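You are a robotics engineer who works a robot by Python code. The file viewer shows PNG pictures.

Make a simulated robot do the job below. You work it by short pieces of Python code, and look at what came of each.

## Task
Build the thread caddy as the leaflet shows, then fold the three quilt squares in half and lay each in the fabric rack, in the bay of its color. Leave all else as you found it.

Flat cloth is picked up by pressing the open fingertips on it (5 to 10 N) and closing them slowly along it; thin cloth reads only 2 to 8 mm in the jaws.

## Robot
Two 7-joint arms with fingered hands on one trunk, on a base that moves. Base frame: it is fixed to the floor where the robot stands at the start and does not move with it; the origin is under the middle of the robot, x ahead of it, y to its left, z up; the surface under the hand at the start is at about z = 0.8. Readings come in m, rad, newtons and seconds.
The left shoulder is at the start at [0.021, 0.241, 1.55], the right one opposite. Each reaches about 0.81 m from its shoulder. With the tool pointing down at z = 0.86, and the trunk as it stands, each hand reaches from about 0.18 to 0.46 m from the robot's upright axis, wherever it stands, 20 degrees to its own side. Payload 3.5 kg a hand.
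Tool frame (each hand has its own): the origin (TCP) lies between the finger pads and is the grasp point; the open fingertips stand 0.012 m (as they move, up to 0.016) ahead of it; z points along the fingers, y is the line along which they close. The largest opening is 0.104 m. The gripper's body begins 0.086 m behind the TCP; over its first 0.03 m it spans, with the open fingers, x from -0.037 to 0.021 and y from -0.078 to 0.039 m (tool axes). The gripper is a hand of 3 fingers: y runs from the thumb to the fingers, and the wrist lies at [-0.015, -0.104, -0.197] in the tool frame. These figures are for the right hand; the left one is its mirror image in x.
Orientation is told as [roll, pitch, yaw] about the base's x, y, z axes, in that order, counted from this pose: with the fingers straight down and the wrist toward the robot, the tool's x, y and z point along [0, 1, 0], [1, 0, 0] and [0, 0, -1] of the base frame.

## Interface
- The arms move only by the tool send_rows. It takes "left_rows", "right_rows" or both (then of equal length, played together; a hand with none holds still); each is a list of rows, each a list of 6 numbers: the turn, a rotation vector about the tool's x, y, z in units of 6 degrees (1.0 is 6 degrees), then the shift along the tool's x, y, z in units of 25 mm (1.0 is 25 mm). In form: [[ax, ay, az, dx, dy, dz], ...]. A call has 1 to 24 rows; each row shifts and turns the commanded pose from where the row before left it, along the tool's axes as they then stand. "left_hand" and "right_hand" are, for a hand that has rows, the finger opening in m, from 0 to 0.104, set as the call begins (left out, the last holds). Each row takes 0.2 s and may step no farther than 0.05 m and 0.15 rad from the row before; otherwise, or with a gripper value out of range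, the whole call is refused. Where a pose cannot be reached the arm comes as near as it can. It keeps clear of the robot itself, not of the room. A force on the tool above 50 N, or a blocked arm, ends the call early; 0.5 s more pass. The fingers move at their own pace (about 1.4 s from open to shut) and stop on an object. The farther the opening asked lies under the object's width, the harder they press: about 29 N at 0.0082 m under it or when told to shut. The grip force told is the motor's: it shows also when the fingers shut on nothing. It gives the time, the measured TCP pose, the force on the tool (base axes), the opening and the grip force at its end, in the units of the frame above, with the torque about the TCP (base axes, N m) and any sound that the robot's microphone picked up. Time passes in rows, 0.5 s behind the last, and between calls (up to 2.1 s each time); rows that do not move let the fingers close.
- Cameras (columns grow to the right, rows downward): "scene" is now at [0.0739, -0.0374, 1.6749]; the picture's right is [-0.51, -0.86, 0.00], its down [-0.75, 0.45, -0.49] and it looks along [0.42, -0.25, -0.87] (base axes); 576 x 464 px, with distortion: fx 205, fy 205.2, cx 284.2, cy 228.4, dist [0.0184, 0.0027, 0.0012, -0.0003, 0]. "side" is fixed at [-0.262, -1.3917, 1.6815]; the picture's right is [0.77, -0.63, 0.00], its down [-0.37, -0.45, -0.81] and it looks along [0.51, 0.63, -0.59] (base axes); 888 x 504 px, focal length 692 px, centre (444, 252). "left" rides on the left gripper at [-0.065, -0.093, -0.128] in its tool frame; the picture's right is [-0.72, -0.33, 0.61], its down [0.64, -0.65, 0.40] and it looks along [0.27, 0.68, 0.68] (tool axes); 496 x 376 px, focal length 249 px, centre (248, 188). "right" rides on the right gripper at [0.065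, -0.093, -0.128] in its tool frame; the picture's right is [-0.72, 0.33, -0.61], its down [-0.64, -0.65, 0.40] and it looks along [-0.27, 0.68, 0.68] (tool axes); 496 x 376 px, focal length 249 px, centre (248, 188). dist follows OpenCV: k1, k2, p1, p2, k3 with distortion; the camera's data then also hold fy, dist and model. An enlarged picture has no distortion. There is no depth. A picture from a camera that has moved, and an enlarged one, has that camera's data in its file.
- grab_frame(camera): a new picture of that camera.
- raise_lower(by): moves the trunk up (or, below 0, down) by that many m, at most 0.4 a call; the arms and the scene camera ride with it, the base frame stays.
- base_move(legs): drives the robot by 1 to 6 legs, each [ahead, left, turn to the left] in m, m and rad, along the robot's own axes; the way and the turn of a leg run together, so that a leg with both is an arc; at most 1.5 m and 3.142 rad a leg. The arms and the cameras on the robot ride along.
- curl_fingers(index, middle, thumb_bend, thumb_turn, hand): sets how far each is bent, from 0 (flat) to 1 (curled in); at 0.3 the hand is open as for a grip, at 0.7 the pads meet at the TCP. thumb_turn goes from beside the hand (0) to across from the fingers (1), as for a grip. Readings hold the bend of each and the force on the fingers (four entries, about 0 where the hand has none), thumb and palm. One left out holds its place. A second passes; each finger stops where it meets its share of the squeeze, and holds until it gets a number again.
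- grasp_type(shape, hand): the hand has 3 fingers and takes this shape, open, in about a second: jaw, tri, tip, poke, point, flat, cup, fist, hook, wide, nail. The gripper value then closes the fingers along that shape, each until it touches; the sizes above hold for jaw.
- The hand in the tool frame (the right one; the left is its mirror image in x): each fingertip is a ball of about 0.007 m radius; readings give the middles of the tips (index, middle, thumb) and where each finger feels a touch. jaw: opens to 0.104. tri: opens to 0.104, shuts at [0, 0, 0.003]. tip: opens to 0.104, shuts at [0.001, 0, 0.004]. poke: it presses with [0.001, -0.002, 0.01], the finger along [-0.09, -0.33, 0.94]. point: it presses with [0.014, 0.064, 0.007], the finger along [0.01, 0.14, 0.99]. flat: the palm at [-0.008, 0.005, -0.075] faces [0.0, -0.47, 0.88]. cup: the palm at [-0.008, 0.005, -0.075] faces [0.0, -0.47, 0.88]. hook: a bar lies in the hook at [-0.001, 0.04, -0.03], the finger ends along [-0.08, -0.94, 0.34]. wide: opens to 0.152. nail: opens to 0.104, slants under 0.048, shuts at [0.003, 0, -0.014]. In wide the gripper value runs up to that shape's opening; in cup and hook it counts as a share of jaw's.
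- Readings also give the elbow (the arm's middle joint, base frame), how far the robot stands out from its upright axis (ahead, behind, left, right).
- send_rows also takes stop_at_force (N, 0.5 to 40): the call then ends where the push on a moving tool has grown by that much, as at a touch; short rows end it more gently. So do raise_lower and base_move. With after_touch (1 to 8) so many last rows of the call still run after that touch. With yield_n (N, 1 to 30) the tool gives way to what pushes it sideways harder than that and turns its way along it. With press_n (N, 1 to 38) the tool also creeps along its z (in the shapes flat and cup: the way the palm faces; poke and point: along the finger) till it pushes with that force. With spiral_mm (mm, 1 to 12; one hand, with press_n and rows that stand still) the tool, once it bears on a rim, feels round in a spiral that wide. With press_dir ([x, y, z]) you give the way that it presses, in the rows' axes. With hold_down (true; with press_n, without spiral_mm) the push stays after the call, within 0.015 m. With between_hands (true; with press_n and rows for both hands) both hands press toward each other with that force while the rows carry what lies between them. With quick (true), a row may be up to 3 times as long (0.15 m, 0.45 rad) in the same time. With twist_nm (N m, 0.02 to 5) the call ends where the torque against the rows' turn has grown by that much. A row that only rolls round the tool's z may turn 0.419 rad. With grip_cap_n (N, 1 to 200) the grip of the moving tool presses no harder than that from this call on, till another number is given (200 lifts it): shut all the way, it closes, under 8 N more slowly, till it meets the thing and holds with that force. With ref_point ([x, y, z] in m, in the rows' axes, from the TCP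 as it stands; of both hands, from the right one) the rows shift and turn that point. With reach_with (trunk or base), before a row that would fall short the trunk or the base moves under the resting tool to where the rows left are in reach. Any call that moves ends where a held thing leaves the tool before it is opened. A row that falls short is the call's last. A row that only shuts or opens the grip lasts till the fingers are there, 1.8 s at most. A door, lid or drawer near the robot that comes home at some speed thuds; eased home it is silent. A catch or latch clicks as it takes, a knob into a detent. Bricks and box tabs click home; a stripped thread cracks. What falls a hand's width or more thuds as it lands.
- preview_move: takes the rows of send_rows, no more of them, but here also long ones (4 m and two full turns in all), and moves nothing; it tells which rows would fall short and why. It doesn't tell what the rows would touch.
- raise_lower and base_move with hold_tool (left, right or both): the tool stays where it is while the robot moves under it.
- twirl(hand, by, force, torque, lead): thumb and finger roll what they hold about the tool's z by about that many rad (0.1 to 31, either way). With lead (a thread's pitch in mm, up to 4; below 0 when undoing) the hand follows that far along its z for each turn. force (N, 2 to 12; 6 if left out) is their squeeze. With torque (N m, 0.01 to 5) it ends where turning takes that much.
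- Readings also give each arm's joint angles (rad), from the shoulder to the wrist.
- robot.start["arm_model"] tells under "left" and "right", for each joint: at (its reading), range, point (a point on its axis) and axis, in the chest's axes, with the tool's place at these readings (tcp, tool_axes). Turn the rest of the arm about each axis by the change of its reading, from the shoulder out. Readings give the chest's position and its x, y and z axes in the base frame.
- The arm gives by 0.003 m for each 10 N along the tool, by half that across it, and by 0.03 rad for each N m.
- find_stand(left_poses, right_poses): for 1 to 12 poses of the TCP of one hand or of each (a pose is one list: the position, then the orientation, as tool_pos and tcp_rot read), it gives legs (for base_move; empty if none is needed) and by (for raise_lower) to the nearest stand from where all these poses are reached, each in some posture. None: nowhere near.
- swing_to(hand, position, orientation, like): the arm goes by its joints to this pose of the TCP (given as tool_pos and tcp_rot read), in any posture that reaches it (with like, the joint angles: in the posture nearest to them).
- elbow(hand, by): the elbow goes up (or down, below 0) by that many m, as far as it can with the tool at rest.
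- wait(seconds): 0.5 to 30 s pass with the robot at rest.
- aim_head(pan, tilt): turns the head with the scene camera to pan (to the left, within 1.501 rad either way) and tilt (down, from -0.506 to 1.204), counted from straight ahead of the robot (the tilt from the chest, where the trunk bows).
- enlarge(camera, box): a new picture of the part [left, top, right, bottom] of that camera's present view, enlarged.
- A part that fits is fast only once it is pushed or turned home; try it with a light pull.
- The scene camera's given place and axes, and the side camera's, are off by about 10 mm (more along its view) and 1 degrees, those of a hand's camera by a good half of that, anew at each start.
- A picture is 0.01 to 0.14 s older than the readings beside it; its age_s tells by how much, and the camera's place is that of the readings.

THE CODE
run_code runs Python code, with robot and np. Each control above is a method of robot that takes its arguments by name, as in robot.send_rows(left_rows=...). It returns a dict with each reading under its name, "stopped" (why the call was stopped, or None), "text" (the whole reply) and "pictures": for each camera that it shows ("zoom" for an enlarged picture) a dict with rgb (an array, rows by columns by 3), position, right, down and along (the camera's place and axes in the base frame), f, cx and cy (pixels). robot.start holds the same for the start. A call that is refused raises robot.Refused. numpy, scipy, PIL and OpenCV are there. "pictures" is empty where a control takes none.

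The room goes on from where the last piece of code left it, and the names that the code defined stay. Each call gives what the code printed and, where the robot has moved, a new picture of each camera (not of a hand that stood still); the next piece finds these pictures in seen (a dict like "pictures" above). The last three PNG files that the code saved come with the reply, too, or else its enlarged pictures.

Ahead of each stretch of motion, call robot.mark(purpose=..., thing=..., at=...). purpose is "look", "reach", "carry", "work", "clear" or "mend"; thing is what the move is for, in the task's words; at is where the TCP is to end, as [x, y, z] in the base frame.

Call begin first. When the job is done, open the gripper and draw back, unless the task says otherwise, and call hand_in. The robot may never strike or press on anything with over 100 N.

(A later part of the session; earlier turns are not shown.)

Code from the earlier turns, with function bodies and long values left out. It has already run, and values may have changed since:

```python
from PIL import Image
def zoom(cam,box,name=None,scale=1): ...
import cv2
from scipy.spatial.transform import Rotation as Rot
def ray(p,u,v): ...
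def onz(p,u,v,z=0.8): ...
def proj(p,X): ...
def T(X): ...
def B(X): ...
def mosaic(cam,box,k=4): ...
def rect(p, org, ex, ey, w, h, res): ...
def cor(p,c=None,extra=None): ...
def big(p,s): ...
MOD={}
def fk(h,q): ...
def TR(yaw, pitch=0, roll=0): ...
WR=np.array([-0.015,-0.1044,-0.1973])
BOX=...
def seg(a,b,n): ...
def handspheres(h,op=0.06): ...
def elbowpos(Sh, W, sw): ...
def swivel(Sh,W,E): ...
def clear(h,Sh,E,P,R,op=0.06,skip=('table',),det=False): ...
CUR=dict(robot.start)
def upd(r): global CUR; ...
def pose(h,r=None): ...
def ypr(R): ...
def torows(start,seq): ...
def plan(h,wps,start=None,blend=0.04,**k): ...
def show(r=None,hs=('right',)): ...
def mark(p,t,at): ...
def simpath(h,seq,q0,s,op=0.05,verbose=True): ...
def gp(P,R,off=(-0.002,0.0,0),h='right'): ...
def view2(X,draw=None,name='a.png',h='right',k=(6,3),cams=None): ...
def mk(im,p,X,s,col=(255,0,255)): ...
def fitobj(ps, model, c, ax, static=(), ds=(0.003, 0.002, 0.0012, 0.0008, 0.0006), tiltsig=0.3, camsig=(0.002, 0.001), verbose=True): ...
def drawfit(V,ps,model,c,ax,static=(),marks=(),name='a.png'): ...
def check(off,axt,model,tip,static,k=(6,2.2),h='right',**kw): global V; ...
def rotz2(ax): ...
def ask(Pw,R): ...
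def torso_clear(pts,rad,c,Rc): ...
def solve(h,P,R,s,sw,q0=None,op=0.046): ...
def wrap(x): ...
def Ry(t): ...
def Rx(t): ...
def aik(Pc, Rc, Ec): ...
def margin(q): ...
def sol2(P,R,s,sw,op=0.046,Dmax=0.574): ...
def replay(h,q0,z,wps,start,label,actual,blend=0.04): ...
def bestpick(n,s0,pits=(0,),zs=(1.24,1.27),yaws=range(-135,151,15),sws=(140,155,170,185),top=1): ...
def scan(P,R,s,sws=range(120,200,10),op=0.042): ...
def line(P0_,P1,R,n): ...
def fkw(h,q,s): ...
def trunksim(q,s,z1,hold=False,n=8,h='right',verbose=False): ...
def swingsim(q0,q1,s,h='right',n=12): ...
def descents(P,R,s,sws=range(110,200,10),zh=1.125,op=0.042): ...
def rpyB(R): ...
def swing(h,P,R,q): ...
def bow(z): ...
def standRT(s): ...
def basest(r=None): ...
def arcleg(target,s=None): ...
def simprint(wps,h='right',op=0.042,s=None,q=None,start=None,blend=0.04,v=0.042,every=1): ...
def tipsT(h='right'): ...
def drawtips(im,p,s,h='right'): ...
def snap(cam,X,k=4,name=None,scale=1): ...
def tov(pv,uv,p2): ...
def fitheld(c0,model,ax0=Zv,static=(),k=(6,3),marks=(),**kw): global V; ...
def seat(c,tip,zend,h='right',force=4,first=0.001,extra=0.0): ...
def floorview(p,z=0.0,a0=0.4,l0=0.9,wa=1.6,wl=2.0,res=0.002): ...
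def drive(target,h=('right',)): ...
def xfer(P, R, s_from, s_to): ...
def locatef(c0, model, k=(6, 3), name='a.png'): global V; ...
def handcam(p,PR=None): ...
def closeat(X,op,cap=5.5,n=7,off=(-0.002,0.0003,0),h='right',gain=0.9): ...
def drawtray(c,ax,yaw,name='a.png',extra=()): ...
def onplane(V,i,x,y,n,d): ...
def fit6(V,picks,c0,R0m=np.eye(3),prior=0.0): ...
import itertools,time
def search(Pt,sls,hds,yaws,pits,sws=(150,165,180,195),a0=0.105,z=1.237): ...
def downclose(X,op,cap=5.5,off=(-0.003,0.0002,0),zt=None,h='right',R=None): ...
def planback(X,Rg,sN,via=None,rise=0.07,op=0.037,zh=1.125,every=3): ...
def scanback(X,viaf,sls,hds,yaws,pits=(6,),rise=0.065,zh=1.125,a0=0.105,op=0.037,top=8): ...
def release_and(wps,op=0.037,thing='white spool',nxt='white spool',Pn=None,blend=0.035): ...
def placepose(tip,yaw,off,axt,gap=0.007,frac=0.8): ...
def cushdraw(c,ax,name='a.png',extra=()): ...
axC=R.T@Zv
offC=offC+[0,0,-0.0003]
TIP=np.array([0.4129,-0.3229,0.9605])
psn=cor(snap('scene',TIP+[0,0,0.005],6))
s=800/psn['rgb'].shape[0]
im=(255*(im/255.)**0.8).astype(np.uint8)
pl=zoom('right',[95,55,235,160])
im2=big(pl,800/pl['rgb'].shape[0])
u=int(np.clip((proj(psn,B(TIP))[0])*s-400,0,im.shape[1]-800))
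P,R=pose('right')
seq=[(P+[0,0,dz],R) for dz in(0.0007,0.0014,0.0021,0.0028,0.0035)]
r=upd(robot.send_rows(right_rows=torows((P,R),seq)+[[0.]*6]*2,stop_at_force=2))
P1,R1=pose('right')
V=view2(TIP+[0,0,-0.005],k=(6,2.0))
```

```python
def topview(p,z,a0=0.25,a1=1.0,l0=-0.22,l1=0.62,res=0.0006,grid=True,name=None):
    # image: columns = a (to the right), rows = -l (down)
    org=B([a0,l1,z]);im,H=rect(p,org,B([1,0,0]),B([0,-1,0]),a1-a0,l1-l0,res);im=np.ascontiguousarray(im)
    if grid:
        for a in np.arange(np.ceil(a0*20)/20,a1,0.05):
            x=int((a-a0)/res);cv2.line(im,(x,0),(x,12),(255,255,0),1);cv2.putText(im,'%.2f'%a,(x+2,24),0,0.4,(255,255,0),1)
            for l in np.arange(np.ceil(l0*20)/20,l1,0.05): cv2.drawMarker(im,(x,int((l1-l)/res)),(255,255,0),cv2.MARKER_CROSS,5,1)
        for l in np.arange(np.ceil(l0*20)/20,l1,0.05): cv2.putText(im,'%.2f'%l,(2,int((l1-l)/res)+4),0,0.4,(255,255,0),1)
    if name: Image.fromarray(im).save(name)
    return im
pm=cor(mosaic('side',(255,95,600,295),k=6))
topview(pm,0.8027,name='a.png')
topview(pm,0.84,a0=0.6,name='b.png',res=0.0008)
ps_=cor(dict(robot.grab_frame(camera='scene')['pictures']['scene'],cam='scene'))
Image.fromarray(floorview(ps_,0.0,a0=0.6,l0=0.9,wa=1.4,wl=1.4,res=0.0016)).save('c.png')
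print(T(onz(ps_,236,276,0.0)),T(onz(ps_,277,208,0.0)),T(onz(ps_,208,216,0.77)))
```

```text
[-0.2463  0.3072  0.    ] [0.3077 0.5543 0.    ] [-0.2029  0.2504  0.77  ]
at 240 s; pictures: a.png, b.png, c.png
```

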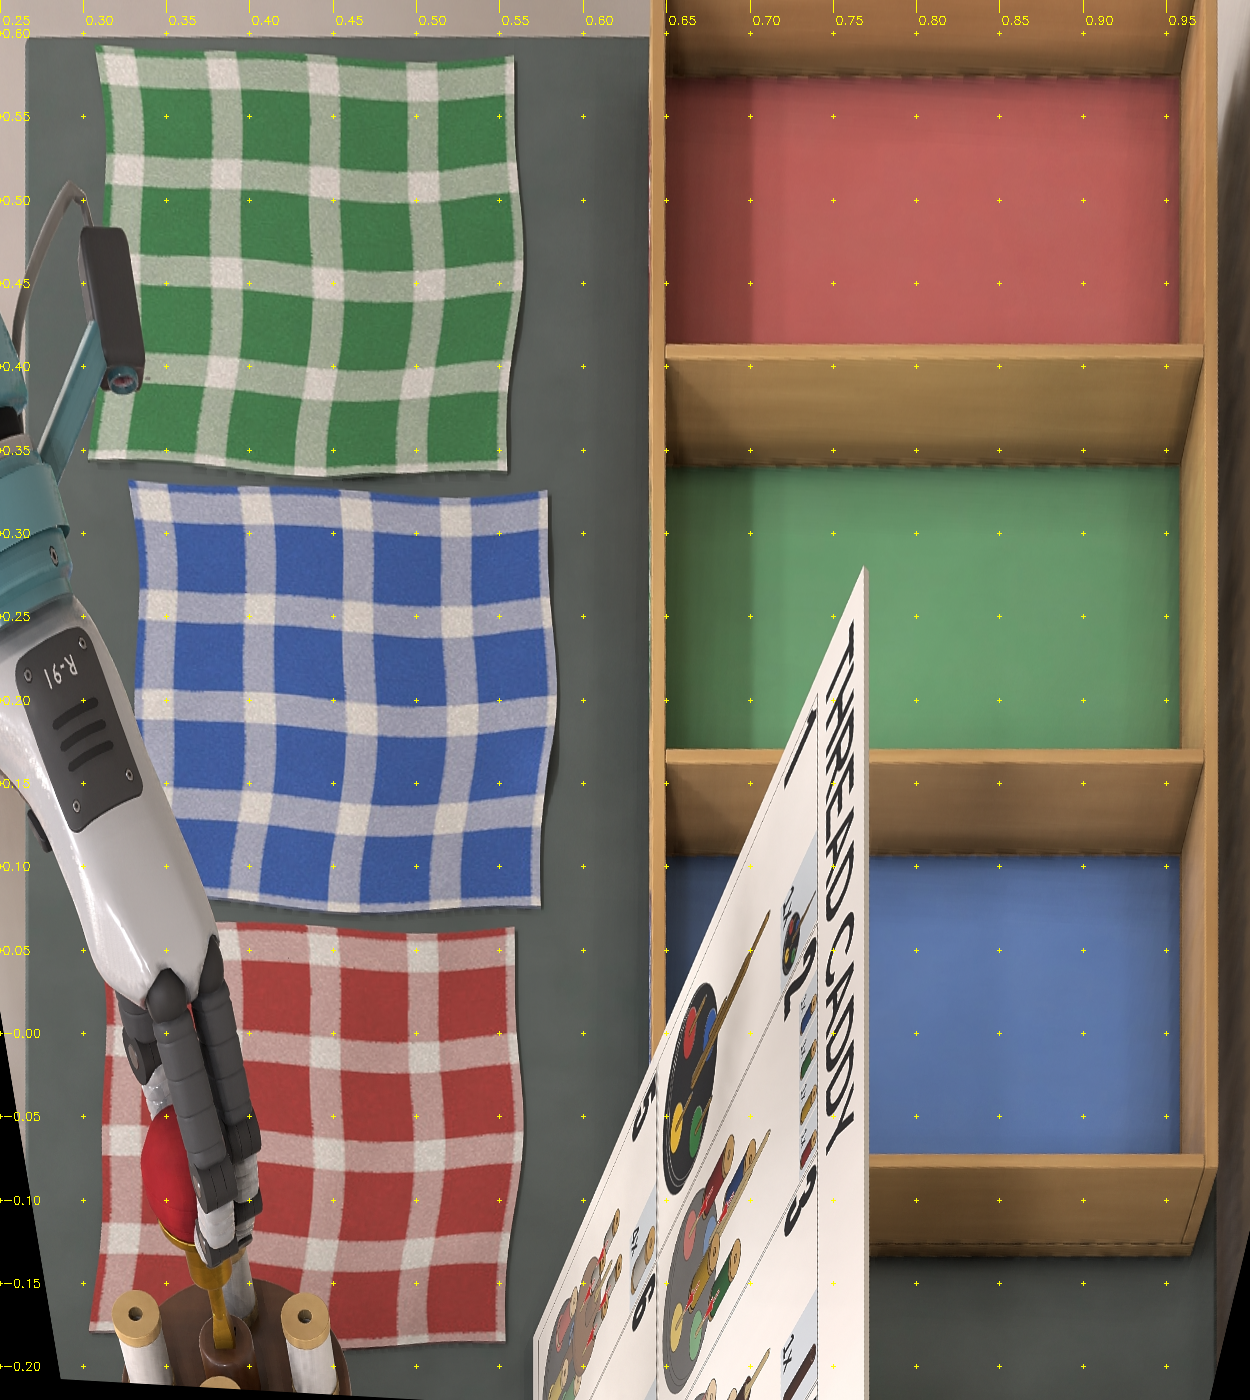

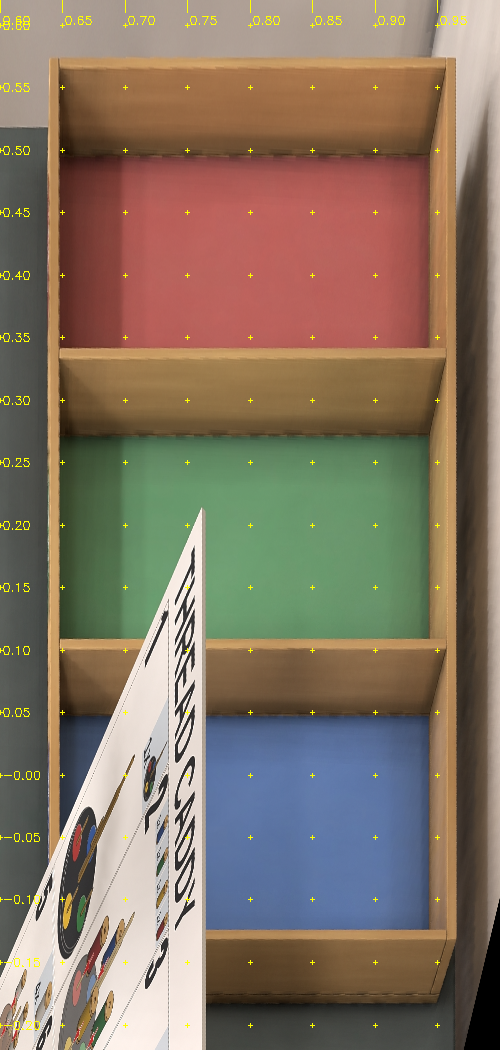

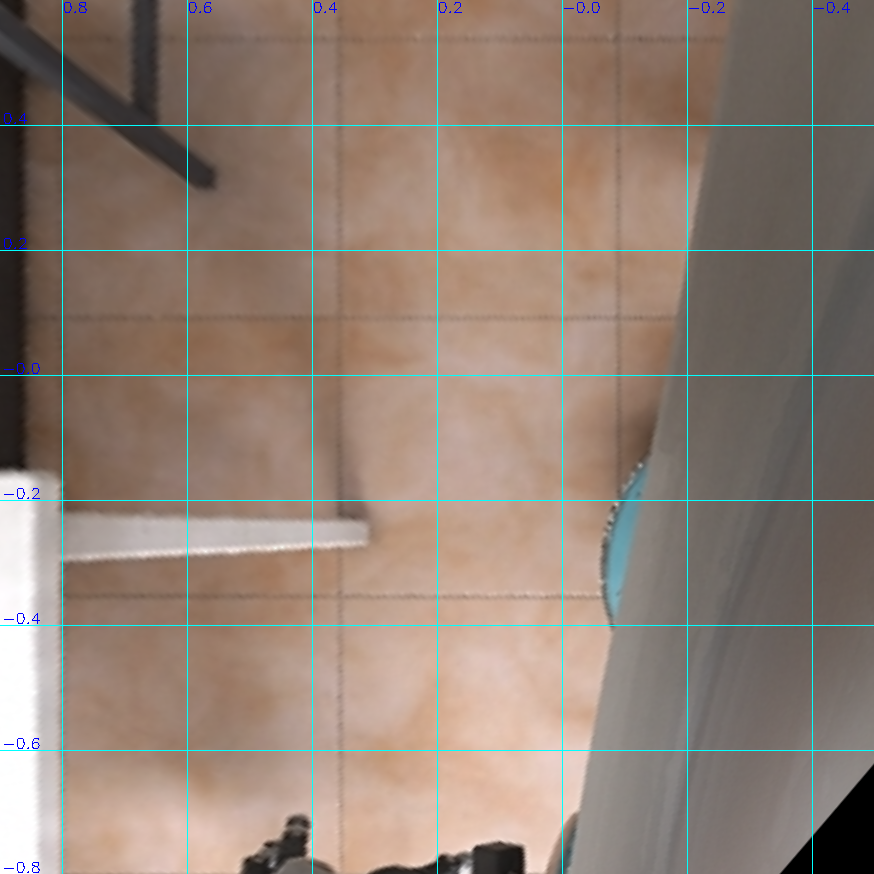

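```python
MY=np.diag([1,-1,1.]);MX=np.diag([-1,1,1.])
q=np.array([0.3,0.5,-0.4,1.2,0.3,-0.8,0.6]);pl,Rl,_,_=fk('left',q);pr,Rr,_,_=fk('right',q)
print('mirror check',pl,MY@pr,np.abs(Rl-MY@Rr@MX).max(),np.abs(MOD['left']['rng']-MOD['right']['rng']).max())
def solh(h,P,R,s,sw):
    c,Rc=standRT(s);Pc=Rc.T@(np.array(P)-c);Rcc=Rc.T@R
    if h=='left': Pc=MY@Pc;Rcc=MY@Rcc@MX
    Sh=np.array([0.02,-0.2405,0]);W=Pc+Rcc@WR
    if np.linalg.norm(W-Sh)>0.575: return []
    return [q for q in aik(Pc,Rcc,elbowpos(Sh,W,sw)) if margin(q)>0.1]
# torso measures from the side picture at the pincushion stand
pside=cor(dict(robot.grab_frame(camera='side')['pictures']['side'],cam='side'))
def onl(p,u,v,l):
    o,d=ray(p,u,v);o=T(o);d=T(d);return o+d*(l-o[1])/d[1]
print([onl(pside,100,350,l).round(3) for l in(-0.46,-0.49,-0.52)],onl(pside,245,250,-0.33),onl(pside,178,440,-0.49),onl(pside,197,400,-0.42))
BOX['cush']=(np.array([0.413,-0.323,0.97]),np.array([0.024,0.024,0.027]),None)
BOX['tray']=(np.array([0.413,-0.323,0.865]),np.array([0.062,0.062,0.061]),None)
BOX['white']=(np.array([-0.66,0.55,0.74]),np.array([0.47,0.31,0.04]),None)
rack0=BOX.pop('rack')
for nm,(a0_,a1_,l0_,l1_) in dict(rf=(0.64,0.648,-0.131,0.574),rb=(0.957,0.965,-0.131,0.574),r0=(0.64,0.965,-0.131,-0.124),r1=(0.64,0.965,0.101,0.109),r2=(0.64,0.965,0.334,0.342),r3=(0.64,0.965,0.566,0.574)).items():
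    BOX[nm]=(np.array([(a0_+a1_)/2,(l0_+l1_)/2,0.82]),np.array([(a1_-a0_)/2,(l1_-l0_)/2,0.02]),None)
def clr2(h,Sh,E,P,R,op): return clear(h,Sh,E,P,R,op)
def armspheres(h,q,s,op):
    P,R,pts=fkw(h,q,s);hp,hr=handspheres(h,op)
    return np.vstack([P+hp@R.T,seg(pts[5],pts[3],10),[pts[3]],seg(pts[3],pts[1],8)[:6]]),np.concatenate([hr,np.full(10,0.04),[0.06],np.full(6,0.052)]),P,R,pts
def sim2(seqs,qs,s,op=0.06,every=1,verbose=True):
    out={h:simpath(h,seqs[h],qs[h],s,op,verbose=False) for h in seqs};n=len(next(iter(seqs.values())));c,Rc=standRT(s);worst=dict(err=0,clr=9,torso=9,arms=9,margin=9,q6=9,D=0)
    for i in range(n):
        line_='';sp={}
        for h in('right','left'):
            if h not in qs: continue
            q,e,cl=out[h][i] if h in out else (np.array(qs[h]),0,None)
            X,rad,P,R,pts=armspheres(h,q,s,op);sp[h]=(X,rad)
            if h not in out: continue
            tc=torso_clear(X[:-3],rad[:-3],c,Rc);D=np.linalg.norm(pts[5]-pts[1]);sw=swivel(pts[1],pts[5],pts[3])*(1 if h=='right' else -1)
            worst.update(err=max(worst['err'],e),clr=min(worst['clr'],cl[0]),torso=min(worst['torso'],tc),margin=min(worst['margin'],margin(q)),q6=min(worst['q6'],abs(q[5])),D=max(worst['D'],D))
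            line_+='%s %s %s %s sw%d e%.3f %.3f %s tor%.2f | '%(h[0],P.round(3),ypr(R).round(0),q.round(1),sw,e,cl[0],cl[1],tc)
        if len(sp)==2:
            d=(np.linalg.norm(sp['left'][0][:,None]-sp['right'][0][None],axis=2)-sp['left'][1][:,None]-sp['right'][1][None]).min();worst['arms']=min(worst['arms'],d);line_+='arms %.3f'%d
        if verbose and(i%every==0 or i==n-1): print(line_)
    return {h:out[h][-1][0] for h in out},{k:round(float(v),3) for k,v in worst.items()}
```

```text
mirror check [ 0.4902  0.3537 -0.5344] [ 0.4903  0.3537 -0.5343] 4.5772392823550945e-05 0.0
[array([ 0.101, -0.46 ,  0.908]), array([ 0.119, -0.49 ,  0.936]), array([ 0.138, -0.52 ,  0.965])] [ 0.3222 -0.33    1.0009] [ 0.1877 -0.49    0.7181] [ 0.2084 -0.42    0.7396]
at 240 s; pictures: none, as the robot has not moved
```

```python
def plan2(wr,wl,starts=None,blend=0.03,v=0.036,n=None,**k):
    starts=starts or {h:pose(h) for h in('right','left')};W={'right':wr,'left':wl}
    if n is None: n=max(len(plan(h,W[h],start=starts[h],blend=blend,v=v,**k)[0]) for h in W if W[h])
    return {h:plan(h,W[h],start=starts[h],blend=blend,v=v,n=n,**k)[0] for h in W if W[h]}
def foldplan(far,near,dl,s,sg=1):
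    # far/near: pinch points; dl: shift of the pinch at the end (along l); sg=+1: right hand far
    W={}
    for h,X,yaw in(('right',far if sg>0 else near,88.6),('left',near if sg>0 else far,-91.4)):
        R=TR(yaw,-1);Pg=gp(X,R,(-0.002,0,0),h);d=np.sign(dl);Re=Rot.from_rotvec([-d*np.radians(25),0,0]).as_matrix()@R
        W[h]=dict(hover=(Pg+[0,0,0.11],R),down=[(Pg,R)],lift=[(Pg+[0,0,0.06],R),(Pg+[0,-d*0.04,0.11],R)],lay=[(Pg+[0,-d*0.02,0.085],R),(Pg+[0,dl*0.45,0.05],Rot.from_rotvec([-d*np.radians(12),0,0]).as_matrix()@R),(Pg+[0,dl,0.012],Re)])
    return W
def simfold(W,qs,s,verbose=False):
    st={h:W[h]['hover'] for h in W};ws=[]
    for k in('down','lift','lay'):
        seqs=plan2(W['right'][k],W['left'][k],st);qs,w=sim2(seqs,qs,s,0.06 if k=='down' else 0.01,verbose=verbose,every=3);ws.append(w);st={h:seqs[h][-1] for h in seqs}
    return qs,st,{k:(max if k in('err','D') else min)(w[k] for w in ws) for k in ws[0]}
far=np.array([0.548,0.2021,0.8144]);near=np.array([0.358,0.2067,0.8144])
s=(0.10,-0.05,45,1.237);W=foldplan(far,near,-0.095,s)
for h in W:
    for sw in(20,40,60,80,100,120):
        print(h,sw,[q.round(2).tolist() for q in solh(h,*W[h]['hover'],s,sw)])
print(CUR['left_joint angles'],pose('left')[0],ypr(pose('left')[1]))
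```

```text
right 20 [[0.52, 0.25, -0.27, 1.88, 0.63, -1.57, -0.28], [0.52, 0.25, -0.27, 1.88, -2.52, 1.57, 2.86]]
right 40 [[0.63, 0.5, -0.53, 1.88, 0.8, -1.38, -0.06]]
right 60 [[0.84, 0.71, -0.87, 1.88, 0.93, -1.16, 0.13]]
right 80 [[1.18, 0.83, -1.32, 1.88, 1.02, -0.91, 0.32], [1.18, 0.83, -1.32, 1.88, -2.12, 0.91, -2.82]]
right 100 [[1.58, 0.83, -1.84, 1.88, 1.07, -0.66, 0.53], [1.58, 0.83, -1.84, 1.88, -2.07, 0.66, -2.61]]
right 120 [[1.91, 0.7, -2.29, 1.88, 1.01, -0.41, 0.82], [1.91, 0.7, -2.29, 1.88, -2.13, 0.41, -2.32]]
left 20 []
left 40 [[0.87, 0.15, -0.84, 1.59, 1.38, -1.81, -1.22], [0.87, 0.15, -0.84, 1.59, -1.77, 1.81, 1.92]]
left 60 [[1.07, 0.29, -1.14, 1.59, 1.62, -1.56, -1.2], [1.07, 0.29, -1.14, 1.59, -1.53, 1.56, 1.94]]
left 80 [[1.32, 0.35, -1.47, 1.59, 1.86, -1.3, -1.25], [1.32, 0.35, -1.47, 1.59, -1.28, 1.3, 1.89]]
left 100 [[1.57, 0.33, -1.81, 1.59, 2.14, -1.07, -1.36], [1.57, 0.33, -1.81, 1.59, -1.0, 1.07, 1.78]]
left 120 [[1.8, 0.24, -2.13, 1.59, 2.49, -0.88, -1.57], [1.8, 0.24, -2.13, 1.59, -0.65, 0.88, 1.57]]
[-0.466, 0.176, -0.122, 2.251, -0.063, -1.03, 0.239] [-0.4665  0.0141  0.7673] [79.7167 -0.0573 -0.    ]
at 240 s; pictures: none, as the robot has not moved
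```

```python
def bayplan(Xp,Xe,yaw=0):
    R=TR(yaw,-1);Pg=gp(Xp,R);Pe=gp(Xe,R)
    return dict(reach=[(Pg+[0,-0.02,0.07],TR(45,-5)),(Pg+[0,0,0.04],R),(Pg,R)],drag=[(Pg+[0.005,0,0.06],R),(np.array([Pg[0]+0.07,Pe[1]+0.02,0.96]),R),(np.array([Pe[0]-0.10,Pe[1],0.93]),R),(Pe+[0.0,0,0.05],R),(Pe,R)])
for s in((0.10,-0.05,45,1.237),(0.10,-0.07,50,1.237),(0.09,-0.05,45,1.237)):
  W=foldplan(far,near,-0.095,s);print(s)
  for swr,swl in((40,70),(60,80),(80,90),(100,100)):
    qr=[q for q in solh('right',*W['right']['hover'],s,swr) if q[5]<0][0];ql=[q for q in solh('left',*W['left']['hover'],s,swl) if q[5]<0][0]
    qs,st,w=simfold(W,dict(right=qr,left=ql),s)
    Bp=bayplan(np.array([0.535,0.14,0.8164]),np.array([0.895,-0.012,0.8235]))
    seq=plan('right',Bp['reach'],start=st['right'],blend=0.03)[0];q1,w1=sim2({'right':seq},{'right':qs['right']},s,0.06,verbose=False)
    seq2=plan('right',Bp['drag'],start=seq[-1],blend=0.03)[0];q2,w2=sim2({'right':seq2},q1,s,0.01,verbose=False)
    print('  ',swr,swl,w,'\n        ',w1,'\n        ',w2,q2['right'].round(2))
```

```text
(0.1, -0.05, 45, 1.237)
   40 70 {'err': 0.0, 'clr': -0.034, 'torso': 0.078, 'arms': 0.095, 'margin': 0.393, 'q6': 0.437, 'D': 0.488} 
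         {'err': 0.0, 'clr': -0.065, 'torso': -0.02, 'arms': 9.0, 'margin': 0.234, 'q6': 0.469, 'D': 0.398} 
         {'err': 0.0, 'clr': 0.032, 'torso': -0.02, 'arms': 9.0, 'margin': 0.043, 'q6': 1.015, 'D': 0.547} [ 0.77  0.34  0.3   0.9  -0.18 -1.02  0.41]
   60 80 {'err': 0.0, 'clr': 0.052, 'torso': 0.078, 'arms': 0.095, 'margin': 0.369, 'q6': 0.079, 'D': 0.488} 
         {'err': 0.0, 'clr': -0.062, 'torso': 0.02, 'arms': 9.0, 'margin': 0.24, 'q6': 0.251, 'D': 0.398} 
         {'err': 0.001, 'clr': 0.032, 'torso': 0.022, 'arms': 9.0, 'margin': 0.0, 'q6': 1.022, 'D': 0.547} [ 0.76  0.37  0.22  0.9  -0.12 -1.02  0.46]
   80 90 {'err': 0.0, 'clr': 0.067, 'torso': 0.078, 'arms': 0.095, 'margin': 0.317, 'q6': 0.044, 'D': 0.488} 
         {'err': 0.0, 'clr': -0.003, 'torso': 0.076, 'arms': 9.0, 'margin': 0.101, 'q6': 0.156, 'D': 0.398} 
         {'err': 0.003, 'clr': 0.032, 'torso': 0.058, 'arms': 9.0, 'margin': 0.0, 'q6': 1.022, 'D': 0.547} [ 0.75  0.38  0.22  0.9  -0.12 -1.02  0.46]
   100 100 {'err': 0.0, 'clr': 0.067, 'torso': 0.078, 'arms': 0.095, 'margin': 0.227, 'q6': 0.04, 'D': 0.488} 
         {'err': 0.0, 'clr': 0.047, 'torso': 0.124, 'arms': 9.0, 'margin': 0.051, 'q6': 0.143, 'D': 0.398} 
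         {'err': 0.013, 'clr': 0.032, 'torso': 0.127, 'arms': 9.0, 'margin': 0.0, 'q6': 0.921, 'D': 0.547} [ 0.92  0.79 -0.88  0.9   0.54 -0.92  1.02]
(0.1, -0.07, 50, 1.237)
   40 70 {'err': 0.0, 'clr': -0.02, 'torso': 0.083, 'arms': 0.095, 'margin': 0.341, 'q6': 0.373, 'D': 0.514} 
         {'err': 0.0, 'clr': -0.066, 'torso': -0.026, 'arms': 9.0, 'margin': 0.206, 'q6': 0.446, 'D': 0.396} 
         {'err': 0.0, 'clr': 0.032, 'torso': -0.025, 'arms': 9.0, 'margin': 0.048, 'q6': 1.051, 'D': 0.538} [ 0.7   0.35  0.4   0.99 -0.2  -1.05  0.4 ]
   60 80 {'err': 0.0, 'clr': 0.065, 'torso': 0.086, 'arms': 0.095, 'margin': 0.317, 'q6': 0.102, 'D': 0.514} 
         {'err': 0.0, 'clr': -0.056, 'torso': 0.026, 'arms': 9.0, 'margin': 0.216, 'q6': 0.242, 'D': 0.396} 
         {'err': 0.0, 'clr': 0.032, 'torso': 0.028, 'arms': 9.0, 'margin': 0.0, 'q6': 1.059, 'D': 0.538} [ 0.68  0.39  0.33  0.99 -0.15 -1.06  0.45]
   80 90 {'err': 0.0, 'clr': 0.067, 'torso': 0.083, 'arms': 0.095, 'margin': 0.267, 'q6': 0.072, 'D': 0.514} 
         {'err': 0.0, 'clr': 0.02, 'torso': 0.09, 'arms': 9.0, 'margin': 0.059, 'q6': 0.176, 'D': 0.396} 
         {'err': 0.006, 'clr': 0.032, 'torso': 0.051, 'arms': 9.0, 'margin': 0.0, 'q6': 1.059, 'D': 0.538} [ 0.68  0.39  0.33  0.99 -0.15 -1.06  0.45]
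   100 100 {'err': 0.0, 'clr': 0.067, 'torso': 0.073, 'arms': 0.095, 'margin': 0.186, 'q6': 0.077, 'D': 0.514} 
         {'err': 0.0, 'clr': 0.047, 'torso': 0.135, 'arms': 9.0, 'margin': 0.035, 'q6': 0.186, 'D': 0.396} 
         {'err': 0.007, 'clr': 0.032, 'torso': 0.142, 'arms': 9.0, 'margin': 0.0, 'q6': 0.912, 'D': 0.538} [ 0.91  0.92 -1.    0.99  0.61 -0.91  1.16]
(0.09, -0.05, 45, 1.237)
   40 70 {'err': 0.0, 'clr': -0.043, 'torso': 0.085, 'arms': 0.095, 'margin': 0.368, 'q6': 0.478, 'D': 0.496} 
         {'err': 0.0, 'clr': -0.063, 'torso': -0.01, 'arms': 9.0, 'margin': 0.26, 'q6': 0.488, 'D': 0.401} 
         {'err': 0.0, 'clr': 0.032, 'torso': -0.009, 'arms': 9.0, 'margin': 0.043, 'q6': 0.974, 'D': 0.556} [ 0.81  0.36  0.27  0.81 -0.17 -0.97  0.42]
   60 80 {'err': 0.0, 'clr': 0.047, 'torso': 0.085, 'arms': 0.095, 'margin': 0.344, 'q6': 0.037, 'D': 0.496} 
         {'err': 0.0, 'clr': -0.06, 'torso': 0.025, 'arms': 9.0, 'margin': 0.25, 'q6': 0.251, 'D': 0.401} 
         {'err': 0.001, 'clr': 0.032, 'torso': 0.027, 'arms': 9.0, 'margin': 0.0, 'q6': 0.98, 'D': 0.556} [ 0.8   0.4   0.18  0.81 -0.1  -0.98  0.47]
   80 90 {'err': 0.0, 'clr': 0.067, 'torso': 0.085, 'arms': 0.095, 'margin': 0.293, 'q6': 0.014, 'D': 0.496} 
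         {'err': 0.0, 'clr': -0.019, 'torso': 0.072, 'arms': 9.0, 'margin': 0.131, 'q6': 0.134, 'D': 0.401} 
         {'err': 0.004, 'clr': 0.032, 'torso': 0.07, 'arms': 9.0, 'margin': 0.0, 'q6': 0.98, 'D': 0.556} [ 0.8   0.41  0.16  0.81 -0.1  -0.98  0.48]
   100 100 {'err': 0.0, 'clr': 0.067, 'torso': 0.077, 'arms': 0.095, 'margin': 0.208, 'q6': 0.012, 'D': 0.496} 
         {'err': 0.0, 'clr': 0.047, 'torso': 0.121, 'arms': 9.0, 'margin': 0.073, 'q6': 0.115, 'D': 0.401} 
         {'err': 0.008, 'clr': 0.032, 'torso': 0.124, 'arms': 9.0, 'margin': 0.0, 'q6': 0.911, 'D': 0.556} [ 0.91  0.72 -0.74  0.81  0.48 -0.91  0.92]
at 240 s; pictures: none, as the robot has not moved
```

```python
s=(0.02,-0.01,36,1.237);W=foldplan(far,near,-0.095,s)
for swr,swl in((70,75),):
    qr=[q for q in solh('right',*W['right']['hover'],s,swr) if q[5]<0][0];ql=[q for q in solh('left',*W['left']['hover'],s,swl) if q[5]<0][0]
    qs,st,w=simfold(W,dict(right=qr,left=ql),s,verbose=True);print(w)
    Bp=bayplan(np.array([0.535,0.14,0.8164]),np.array([0.895,-0.012,0.8235]))
    seq=plan('right',Bp['reach'],start=st['right'],blend=0.03)[0];q1,w1=sim2({'right':seq},{'right':qs['right']},s,0.06,every=3)
    P1,R1=seq[-1];seq2=plan('right',[(P1+[0.005,0,0.06],R1),(P1+[0.07,-0.04,0.14],R1)],start=seq[-1])[0];q2,w2=sim2({'right':seq2},q1,s,0.01,every=3)
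    sB=(0.105,-0.07,42,1.237);st2=xfer(*seq2[-1],s,sB);print('after drive',st2[0],ypr(st2[1]))
    seq3=plan('right',Bp['drag'][2:],start=st2)[0];q3,w3=sim2({'right':seq3},q2,sB,0.01,every=2)
```

```text
r [0.546 0.202 0.908] [89. -1. -0.] [ 1.1  0.7 -1.1  1.5  1.2 -1.  -0.2] sw70 e0.000 0.097 rf tor0.18 | l [0.356 0.207 0.908] [-91.  -1.   0.] [ 1.3  0.3 -1.4  1.4  1.8 -1.3 -1.2] sw72 e0.000 0.266 table tor0.14 | arms 0.095
r [0.546 0.202 0.824] [89. -1. -0.] [ 1.   0.6 -1.2  1.3  1.2 -0.8 -0.3] sw70 e0.000 0.068 rf tor0.17 | l [0.356 0.207 0.824] [-91.  -1.   0.] [ 1.1  0.2 -1.4  1.2  1.7 -1.2 -1.4] sw71 e0.000 0.182 table tor0.12 | arms 0.095
r [0.546 0.202 0.814] [89. -1. -0.] [ 1.   0.6 -1.2  1.3  1.2 -0.8 -0.4] sw70 e0.000 0.067 rf tor0.17 | l [0.356 0.207 0.814] [-91.  -1.   0.] [ 1.1  0.2 -1.5  1.2  1.7 -1.2 -1.4] sw71 e0.000 0.172 table tor0.12 | arms 0.095
r [0.546 0.202 0.828] [89. -1. -0.] [ 1.   0.6 -1.2  1.3  1.2 -0.8 -0.3] sw70 e0.000 0.070 rf tor0.17 | l [0.356 0.207 0.828] [-91.  -1.   0.] [ 1.1  0.2 -1.4  1.2  1.7 -1.2 -1.4] sw71 e0.000 0.186 table tor0.12 | arms 0.095
r [0.546 0.225 0.903] [89. -1. -0.] [ 1.1  0.6 -1.1  1.4  1.2 -0.9 -0.2] sw68 e0.000 0.094 rf tor0.17 | l [0.356 0.229 0.903] [-91.  -1.   0.] [ 1.2  0.3 -1.4  1.4  1.8 -1.3 -1.3] sw72 e0.000 0.260 table tor0.14 | arms 0.095
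r [0.546 0.242 0.924] [89. -1. -0.] [ 1.2  0.5 -1.1  1.4  1.2 -1.  -0.2] sw67 e0.000 0.108 rf tor0.17 | l [0.356 0.247 0.924] [-91.  -1.   0.] [ 1.3  0.3 -1.4  1.4  1.8 -1.4 -1.3] sw73 e0.000 0.277 rf tor0.15 | arms 0.095
r [0.546 0.232 0.912] [89. -1.  0.] [ 1.1  0.6 -1.1  1.4  1.2 -1.  -0.2] sw68 e0.000 0.100 rf tor0.17 | l [0.356 0.237 0.912] [-91.  -1.  -0.] [ 1.3  0.3 -1.4  1.4  1.8 -1.3 -1.3] sw73 e0.000 0.270 table tor0.14 | arms 0.095
r [0.546 0.158 0.863] [ 89. -14.   0.] [ 0.8  0.8 -1.1  1.6  1.4 -0.6 -0.5] sw74 e0.000 0.042 cush tor0.19 | l [0.356 0.162 0.863] [-91.  12.  -0.] [ 1.3  0.1 -1.6  1.4  1.5 -1.2 -1. ] sw76 e0.000 0.239 table tor0.11 | arms 0.095
r [0.546 0.107 0.826] [ 88. -26.   1.] [ 0.5  0.9 -0.8  1.5  2.  -0.5 -1.3] sw75 e0.000 -0.005 cush tor0.19 | l [0.356 0.112 0.826] [-92.  24.  -1.] [ 1.3 -0.1 -1.7  1.3  1.4 -1.2 -0.8] sw79 e0.000 0.211 table tor0.08 | arms 0.095
{'err': 0.0, 'clr': -0.005, 'torso': 0.075, 'arms': 0.095, 'margin': 0.268, 'q6': 0.456, 'D': 0.512}
r [0.545 0.108 0.831] [ 85. -24.   1.] [ 0.5  0.9 -0.9  1.6  1.9 -0.4 -1.1] sw79 e0.000 0.008 cush tor0.19 | 
r [0.54  0.115 0.858] [ 65. -15.   2.] [ 0.5  0.9 -0.8  1.9  0.7 -0.6  0.4] sw72 e0.000 0.006 cush tor0.19 | 
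r [0.535 0.122 0.884] [46. -6.  0.] [ 0.6  0.7 -0.8  2.   0.4 -1.2  0.7] sw57 e0.000 -0.000 cush tor0.17 | 
r [0.535 0.131 0.872] [24. -3.  0.] [ 0.6  0.5 -0.8  1.9  0.1 -1.5  1. ] sw46 e0.000 0.038 cush tor0.14 | 
r [0.535 0.141 0.856] [ 2. -1.  0.] [ 0.6  0.3 -0.8  1.8 -0.1 -1.7  1.3] sw37 e0.000 0.061 rf tor0.12 | 
r [0.535 0.142 0.816] [ 0. -1.  0.] [ 0.6  0.3 -0.8  1.7 -0.1 -1.6  1.3] sw37 e0.000 0.047 rf tor0.11 | 
r [0.537 0.142 0.836] [ 0. -1.  0.] [ 0.6  0.3 -0.8  1.7 -0.1 -1.7  1.3] sw37 e0.000 0.071 tray tor0.11 | 
r [0.582 0.116 0.929] [ 0. -1.  0.] [ 0.7  0.4 -0.6  1.8  0.1 -1.8  1.2] sw39 e0.000 0.083 tray tor0.14 | 
r [0.605 0.102 0.956] [ 0. -1.  0.] [ 0.8  0.5 -0.6  1.8  0.1 -1.9  1.1] sw40 e0.000 0.086 cush tor0.15 | 
after drive [0.6751 0.1025 0.9564] [ 6. -1.  0.]
r [0.689 0.089 0.953] [ 5. -1.  0.] [ 0.8  0.5 -0.6  1.8  0.1 -1.8  1.1] sw41 e0.000 0.082 tray tor0.15 | 
r [0.742 0.04  0.942] [ 3. -1.  0.] [ 0.7  0.6 -0.5  1.8  0.2 -1.7  1. ] sw44 e0.000 0.073 cush tor0.17 | 
r [ 0.8   -0.007  0.926] [ 0. -1. -0.] [ 0.7  0.7 -0.4  1.6  0.3 -1.5  1. ] sw47 e0.000 0.069 cush tor0.18 | 
r [ 0.867 -0.01   0.889] [-0. -1.  0.] [ 0.8  0.6 -0.4  1.2  0.3 -1.3  0.9] sw45 e0.000 0.050 leaf tor0.17 | 
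r [ 0.895 -0.01   0.835] [-0. -1.  0.] [ 0.9  0.5 -0.5  0.8  0.2 -1.   0.8] sw43 e0.000 0.038 rb tor0.17 | 
r [ 0.895 -0.01   0.824] [-0. -1.  0.] [ 0.9  0.5 -0.5  0.8  0.2 -1.   0.8] sw43 e0.000 0.032 rb tor0.16 |
at 240 s; pictures: none, as the robot has not moved
```

```python
res=[]
for a0,l0,hd,swr in itertools.product((0.0,0.05),(0.0,0.06,0.12),(25,35,45),(80,100)):
    s=(a0,l0,hd,1.237);W=foldplan(far,near,-0.095,s)
    try: qr=[q for q in solh('right',*W['right']['hover'],s,swr) if q[5]<0][0];ql=[q for q in solh('left',*W['left']['hover'],s,75) if q[5]<0][0]
    except IndexError: continue
    qs,st,w=simfold(W,dict(right=qr,left=ql),s)
    seq=plan('right',Bp['reach'],start=st['right'],blend=0.03)[0];q1,w1=sim2({'right':seq},{'right':qs['right']},s,0.06,verbose=False)
    res.append((min(w['clr'],w1['clr']),a0,l0,hd,swr,w['D'],min(w['torso'],w1['torso']),min(w['margin'],w1['margin']),min(w['q6'],w1['q6']),max(w['err'],w1['err'])))
for r_ in sorted(res,reverse=True): print(r_)
```

```text
(0.047, 0.05, 0.12, 45, 100, 0.525, 0.002, 0.0, 0.001, 0.381)
(0.047, 0.05, 0.12, 45, 80, 0.525, 0.002, 0.0, 0.001, 0.381)
(0.047, 0.05, 0.12, 35, 100, 0.507, 0.023, 0.0, 0.037, 0.213)
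(0.047, 0.05, 0.12, 35, 80, 0.507, 0.023, 0.0, 0.044, 0.213)
(0.047, 0.05, 0.12, 25, 100, 0.48, 0.033, 0.0, 0.04, 0.253)
(0.047, 0.05, 0.06, 45, 100, 0.511, 0.023, 0.0, 0.062, 0.203)
(0.047, 0.05, 0.06, 45, 80, 0.511, 0.023, 0.0, 0.043, 0.203)
(0.047, 0.05, 0.0, 35, 100, 0.481, 0.032, 0.0, 0.179, 0.27)
(0.047, 0.0, 0.12, 45, 100, 0.554, 0.009, 0.0, 0.087, 0.259)
(0.047, 0.0, 0.12, 45, 80, 0.554, 0.009, 0.0, 0.093, 0.259)
(0.047, 0.0, 0.12, 35, 100, 0.545, 0.017, 0.0, 0.102, 0.246)
(0.047, 0.0, 0.12, 35, 80, 0.545, 0.017, 0.0, 0.143, 0.246)
(0.047, 0.0, 0.12, 25, 100, 0.52, 0.041, 0.0, 0.127, 0.282)
(0.047, 0.0, 0.06, 45, 100, 0.554, 0.016, 0.0, 0.037, 0.243)
(0.047, 0.0, 0.06, 45, 80, 0.554, 0.016, 0.0, 0.04, 0.243)
(0.047, 0.0, 0.06, 35, 100, 0.527, 0.036, 0.0, 0.045, 0.264)
(0.047, 0.0, 0.0, 45, 100, 0.562, 0.026, 0.0, 0.052, 0.26)
(0.046, 0.0, 0.12, 25, 80, 0.52, 0.041, 0.08, 0.239, 0.0)
(0.044, 0.05, 0.06, 35, 100, 0.484, 0.02, 0.0, 0.033, 0.237)
(0.032, 0.05, 0.06, 35, 80, 0.484, 0.02, 0.0, 0.046, 0.237)
(0.031, 0.0, 0.06, 25, 100, 0.518, 0.056, 0.0, 0.037, 0.336)
(0.03, 0.05, 0.12, 25, 80, 0.48, 0.048, 0.173, 0.098, 0.0)
(0.03, 0.0, 0.0, 45, 80, 0.562, 0.026, 0.0, 0.069, 0.26)
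(0.029, 0.0, 0.06, 35, 80, 0.527, 0.036, 0.0, 0.104, 0.264)
(0.023, 0.05, 0.0, 45, 80, 0.518, 0.038, 0.0, 0.065, 0.229)
(0.023, 0.0, 0.0, 35, 100, 0.525, 0.051, 0.0, 0.117, 0.298)
(0.022, 0.05, 0.06, 25, 100, 0.479, 0.04, 0.0, 0.114, 0.3)
(0.018, 0.0, 0.06, 25, 80, 0.518, 0.075, 0.269, 0.236, 0.0)
(0.016, 0.05, 0.0, 35, 80, 0.481, 0.032, 0.0, 0.182, 0.27)
(0.013, 0.0, 0.0, 25, 100, 0.547, 0.047, 0.0, 0.097, 0.409)
(0.008, 0.05, 0.0, 25, 100, 0.511, 0.014, 0.0, 0.077, 0.387)
(0.007, 0.05, 0.06, 25, 80, 0.479, 0.061, 0.285, 0.208, 0.0)
(0.007, 0.0, 0.0, 35, 80, 0.525, 0.066, 0.209, 0.194, 0.0)
(-0.001, 0.0, 0.0, 25, 80, 0.547, 0.103, 0.424, 0.273, 0.0)
(-0.01, 0.05, 0.0, 25, 80, 0.511, 0.087, 0.296, 0.171, 0.0)
(-0.037, 0.05, 0.0, 45, 100, 0.518, 0.052, 0.133, 0.024, 0.0)
at 240 s; pictures: none, as the robot has not moved
```

```python
def foldplan(far,near,dl,s,sg=1,lean=(12,22),back=0.04):
    W={}
    for h,X,yaw,le in(('right',far if sg>0 else near,88.6,lean[0]),('left',near if sg>0 else far,-91.4,lean[1])):
        R=TR(yaw,-1);Pg=gp(X,R,(-0.002,0,0),h);d=np.sign(dl);Rl=lambda a:Rot.from_rotvec([-d*np.radians(a),0,0]).as_matrix()@R
        W[h]=dict(hover=(Pg+[0,0,0.11],R),down=[(Pg,R)],lift=[(Pg+[0,0,0.06],R),(Pg+[0,-d*back,0.11],R)],lay=[(Pg+[0,-d*(back-0.02),0.085],R),(Pg+[0,dl*0.45,0.05],Rl(le/2)),(Pg+[0,dl,0.012],Rl(le))])
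    return W
def bayplan(Xp,Xe,yaw=0):
    R=TR(yaw,-1);Pg=gp(Xp,R);Pe=gp(Xe,R)
    return dict(reach=[(Pg+[0.01,-0.04,0.06],TR(75,0)),(Pg+[0,0,0.05],TR(15,-1)),(Pg+[0,0,0.03],R),(Pg,R)],drag=[(Pg+[0.005,0,0.06],R),(np.array([Pg[0]+0.10,Pe[1]+0.05,0.95]),R),(np.array([Pe[0]-0.10,Pe[1],0.93]),R),(Pe+[0.0,0,0.05],R),(Pe,R)])
Bp=bayplan(np.array([0.535,0.14,0.8164]),np.array([0.895,-0.012,0.8235]))
res=[]
for (a0,l0,hd),swr,le in itertools.product(((0.10,-0.05,45),(0.10,-0.02,42),(0.10,0.0,38),(0.06,0.02,38),(0.03,0.06,32),(0.0,0.10,25)),(75,90,105),(10,18)):
    s=(a0,l0,hd,1.237);W=foldplan(far,near,-0.095,s,lean=(le,22))
    try: qr=[q for q in solh('right',*W['right']['hover'],s,swr) if q[5]<0][0];ql=[q for q in solh('left',*W['left']['hover'],s,75) if q[5]<0][0]
    except IndexError: continue
    qs,st,w=simfold(W,dict(right=qr,left=ql),s)
    seq=plan('right',Bp['reach'],start=st['right'],blend=0.03)[0];q1,w1=sim2({'right':seq},{'right':qs['right']},s,0.06,verbose=False)
    w2=w1
    if a0>0.09: seq2=plan('right',Bp['drag'],start=seq[-1],blend=0.03)[0];q2,w2=sim2({'right':seq2},q1,s,0.01,verbose=False)
    print((a0,l0,hd,swr,le),'clr',w['clr'],w1['clr'],w2['clr'],'D',w['D'],w2['D'],'torso',w['torso'],w1['torso'],w2['torso'],'mar',w['margin'],w1['margin'],w2['margin'],'q6',w['q6'],w1['q6'],'err',max(w['err'],w1['err'],w2['err']))
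```

```text
(0.1, -0.05, 45, 75, 10) clr 0.067 0.047 0.032 D 0.488 0.547 torso 0.084 0.124 0.126 mar 0.413 0.083 0.0 q6 0.416 0.525 err 0.006
(0.1, -0.05, 45, 75, 18) clr 0.067 0.047 0.032 D 0.488 0.547 torso 0.084 0.118 0.12 mar 0.413 0.082 0.0 q6 0.215 0.334 err 0.008
(0.1, -0.05, 45, 90, 10) clr 0.067 0.047 0.032 D 0.488 0.547 torso 0.084 0.137 0.146 mar 0.413 0.118 0.039 q6 0.332 0.438 err 0.0
(0.1, -0.05, 45, 90, 18) clr 0.067 0.047 0.032 D 0.488 0.547 torso 0.084 0.137 0.146 mar 0.413 0.111 0.031 q6 0.176 0.278 err 0.0
(0.1, -0.05, 45, 105, 10) clr 0.067 0.047 0.032 D 0.488 0.547 torso 0.084 0.137 0.146 mar 0.413 0.188 0.122 q6 0.291 0.386 err 0.0
(0.1, -0.05, 45, 105, 18) clr 0.067 0.047 0.032 D 0.488 0.547 torso 0.084 0.137 0.146 mar 0.413 0.182 0.116 q6 0.167 0.258 err 0.0
(0.1, -0.02, 42, 75, 10) clr 0.067 0.047 0.032 D 0.468 0.548 torso 0.064 0.125 0.127 mar 0.397 0.093 0.0 q6 0.391 0.499 err 0.002
(0.1, -0.02, 42, 75, 18) clr 0.067 0.047 0.032 D 0.468 0.548 torso 0.064 0.116 0.119 mar 0.397 0.094 0.0 q6 0.173 0.302 err 0.004
(0.1, -0.02, 42, 90, 10) clr 0.067 0.047 0.032 D 0.468 0.548 torso 0.064 0.126 0.134 mar 0.397 0.122 0.045 q6 0.297 0.406 err 0.0
(0.1, -0.02, 42, 90, 18) clr 0.067 0.047 0.032 D 0.468 0.548 torso 0.064 0.126 0.134 mar 0.397 0.114 0.036 q6 0.13 0.235 err 0.0
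(0.1, -0.02, 42, 105, 10) clr 0.067 0.047 0.032 D 0.468 0.548 torso 0.064 0.126 0.134 mar 0.397 0.188 0.12 q6 0.251 0.349 err 0.0
(0.1, -0.02, 42, 105, 18) clr 0.067 0.047 0.032 D 0.468 0.548 torso 0.064 0.126 0.134 mar 0.397 0.182 0.115 q6 0.118 0.212 err 0.0
(0.1, 0.0, 38, 75, 10) clr 0.067 0.047 0.032 D 0.449 0.556 torso 0.051 0.12 0.126 mar 0.419 0.115 0.019 q6 0.393 0.499 err 0.0
(0.1, 0.0, 38, 75, 18) clr 0.067 0.042 0.032 D 0.449 0.556 torso 0.051 0.113 0.115 mar 0.419 0.117 0.014 q6 0.156 0.302 err 0.0
(0.1, 0.0, 38, 90, 10) clr 0.067 0.047 0.032 D 0.449 0.556 torso 0.051 0.12 0.126 mar 0.419 0.14 0.061 q6 0.28 0.393 err 0.0
(0.1, 0.0, 38, 90, 18) clr 0.067 0.047 0.032 D 0.449 0.556 torso 0.051 0.12 0.126 mar 0.419 0.129 0.049 q6 0.096 0.213 err 0.0
(0.1, 0.0, 38, 105, 10) clr 0.067 0.047 0.032 D 0.449 0.556 torso 0.051 0.12 0.126 mar 0.419 0.196 0.127 q6 0.221 0.323 err 0.0
(0.1, 0.0, 38, 105, 18) clr 0.067 0.047 0.032 D 0.449 0.556 torso 0.051 0.12 0.126 mar 0.419 0.189 0.119 q6 0.08 0.178 err 0.0
(0.06, 0.02, 38, 75, 10) clr 0.067 0.047 0.047 D 0.48 0.387 torso 0.072 0.143 0.143 mar 0.278 0.213 0.213 q6 0.378 0.444 err 0.0
(0.06, 0.02, 38, 75, 18) clr 0.062 0.047 0.047 D 0.48 0.395 torso 0.072 0.146 0.146 mar 0.278 0.216 0.216 q6 0.235 0.206 err 0.0
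(0.06, 0.02, 38, 90, 10) clr 0.067 0.047 0.047 D 0.48 0.387 torso 0.072 0.153 0.153 mar 0.278 0.254 0.254 q6 0.203 0.298 err 0.0
(0.06, 0.02, 38, 90, 18) clr 0.067 0.047 0.047 D 0.48 0.395 torso 0.072 0.025 0.025 mar 0.278 0.0 0.0 q6 0.117 0.049 err 0.274
(0.06, 0.02, 38, 105, 10) clr 0.067 0.047 0.047 D 0.48 0.387 torso 0.072 0.153 0.153 mar 0.278 0.285 0.285 q6 0.06 0.219 err 0.0
(0.06, 0.02, 38, 105, 18) clr 0.067 0.047 0.047 D 0.48 0.395 torso 0.072 0.153 0.153 mar 0.278 0.251 0.251 q6 0.054 0.014 err 0.0
(0.03, 0.06, 32, 75, 10) clr 0.051 0.047 0.047 D 0.489 0.42 torso 0.065 0.153 0.153 mar 0.22 0.339 0.339 q6 0.52 0.524 err 0.0
(0.03, 0.06, 32, 75, 18) clr 0.035 0.047 0.047 D 0.489 0.429 torso 0.065 0.156 0.156 mar 0.22 0.343 0.343 q6 0.474 0.435 err 0.0
(0.03, 0.06, 32, 90, 10) clr 0.067 0.047 0.047 D 0.489 0.42 torso 0.065 0.172 0.172 mar 0.22 0.401 0.401 q6 0.378 0.359 err 0.0
(0.03, 0.06, 32, 90, 18) clr 0.057 0.047 0.047 D 0.489 0.429 torso 0.065 0.174 0.174 mar 0.22 0.416 0.416 q6 0.36 0.268 err 0.0
(0.03, 0.06, 32, 105, 10) clr 0.067 0.047 0.047 D 0.489 0.42 torso 0.065 0.174 0.174 mar 0.22 0.413 0.413 q6 0.288 0.236 err 0.0
(0.03, 0.06, 32, 105, 18) clr 0.067 0.047 0.047 D 0.489 0.429 torso 0.065 0.174 0.174 mar 0.22 0.46 0.46 q6 0.283 0.149 err 0.0
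(0.0, 0.1, 25, 75, 10) clr 0.054 0.047 0.047 D 0.507 0.461 torso 0.059 0.158 0.158 mar 0.183 0.481 0.481 q6 0.707 0.683 err 0.0
(0.0, 0.1, 25, 75, 18) clr 0.041 0.046 0.046 D 0.507 0.47 torso 0.059 0.159 0.159 mar 0.183 0.484 0.484 q6 0.694 0.62 err 0.0
(0.0, 0.1, 25, 90, 10) clr 0.067 0.047 0.047 D 0.507 0.461 torso 0.059 0.173 0.173 mar 0.183 0.553 0.553 q6 0.582 0.523 err 0.0
(0.0, 0.1, 25, 90, 18) clr 0.056 0.047 0.047 D 0.507 0.47 torso 0.059 0.174 0.174 mar 0.183 0.557 0.557 q6 0.571 0.485 err 0.0
(0.0, 0.1, 25, 105, 10) clr 0.067 0.047 0.047 D 0.507 0.461 torso 0.059 0.179 0.179 mar 0.183 0.373 0.373 q6 0.478 0.356 err 0.0
(0.0, 0.1, 25, 105, 18) clr 0.067 0.047 0.047 D 0.507 0.47 torso 0.059 0.179 0.179 mar 0.183 0.365 0.365 q6 0.47 0.341 err 0.0
at 240 s; pictures: none, as the robot has not moved
```

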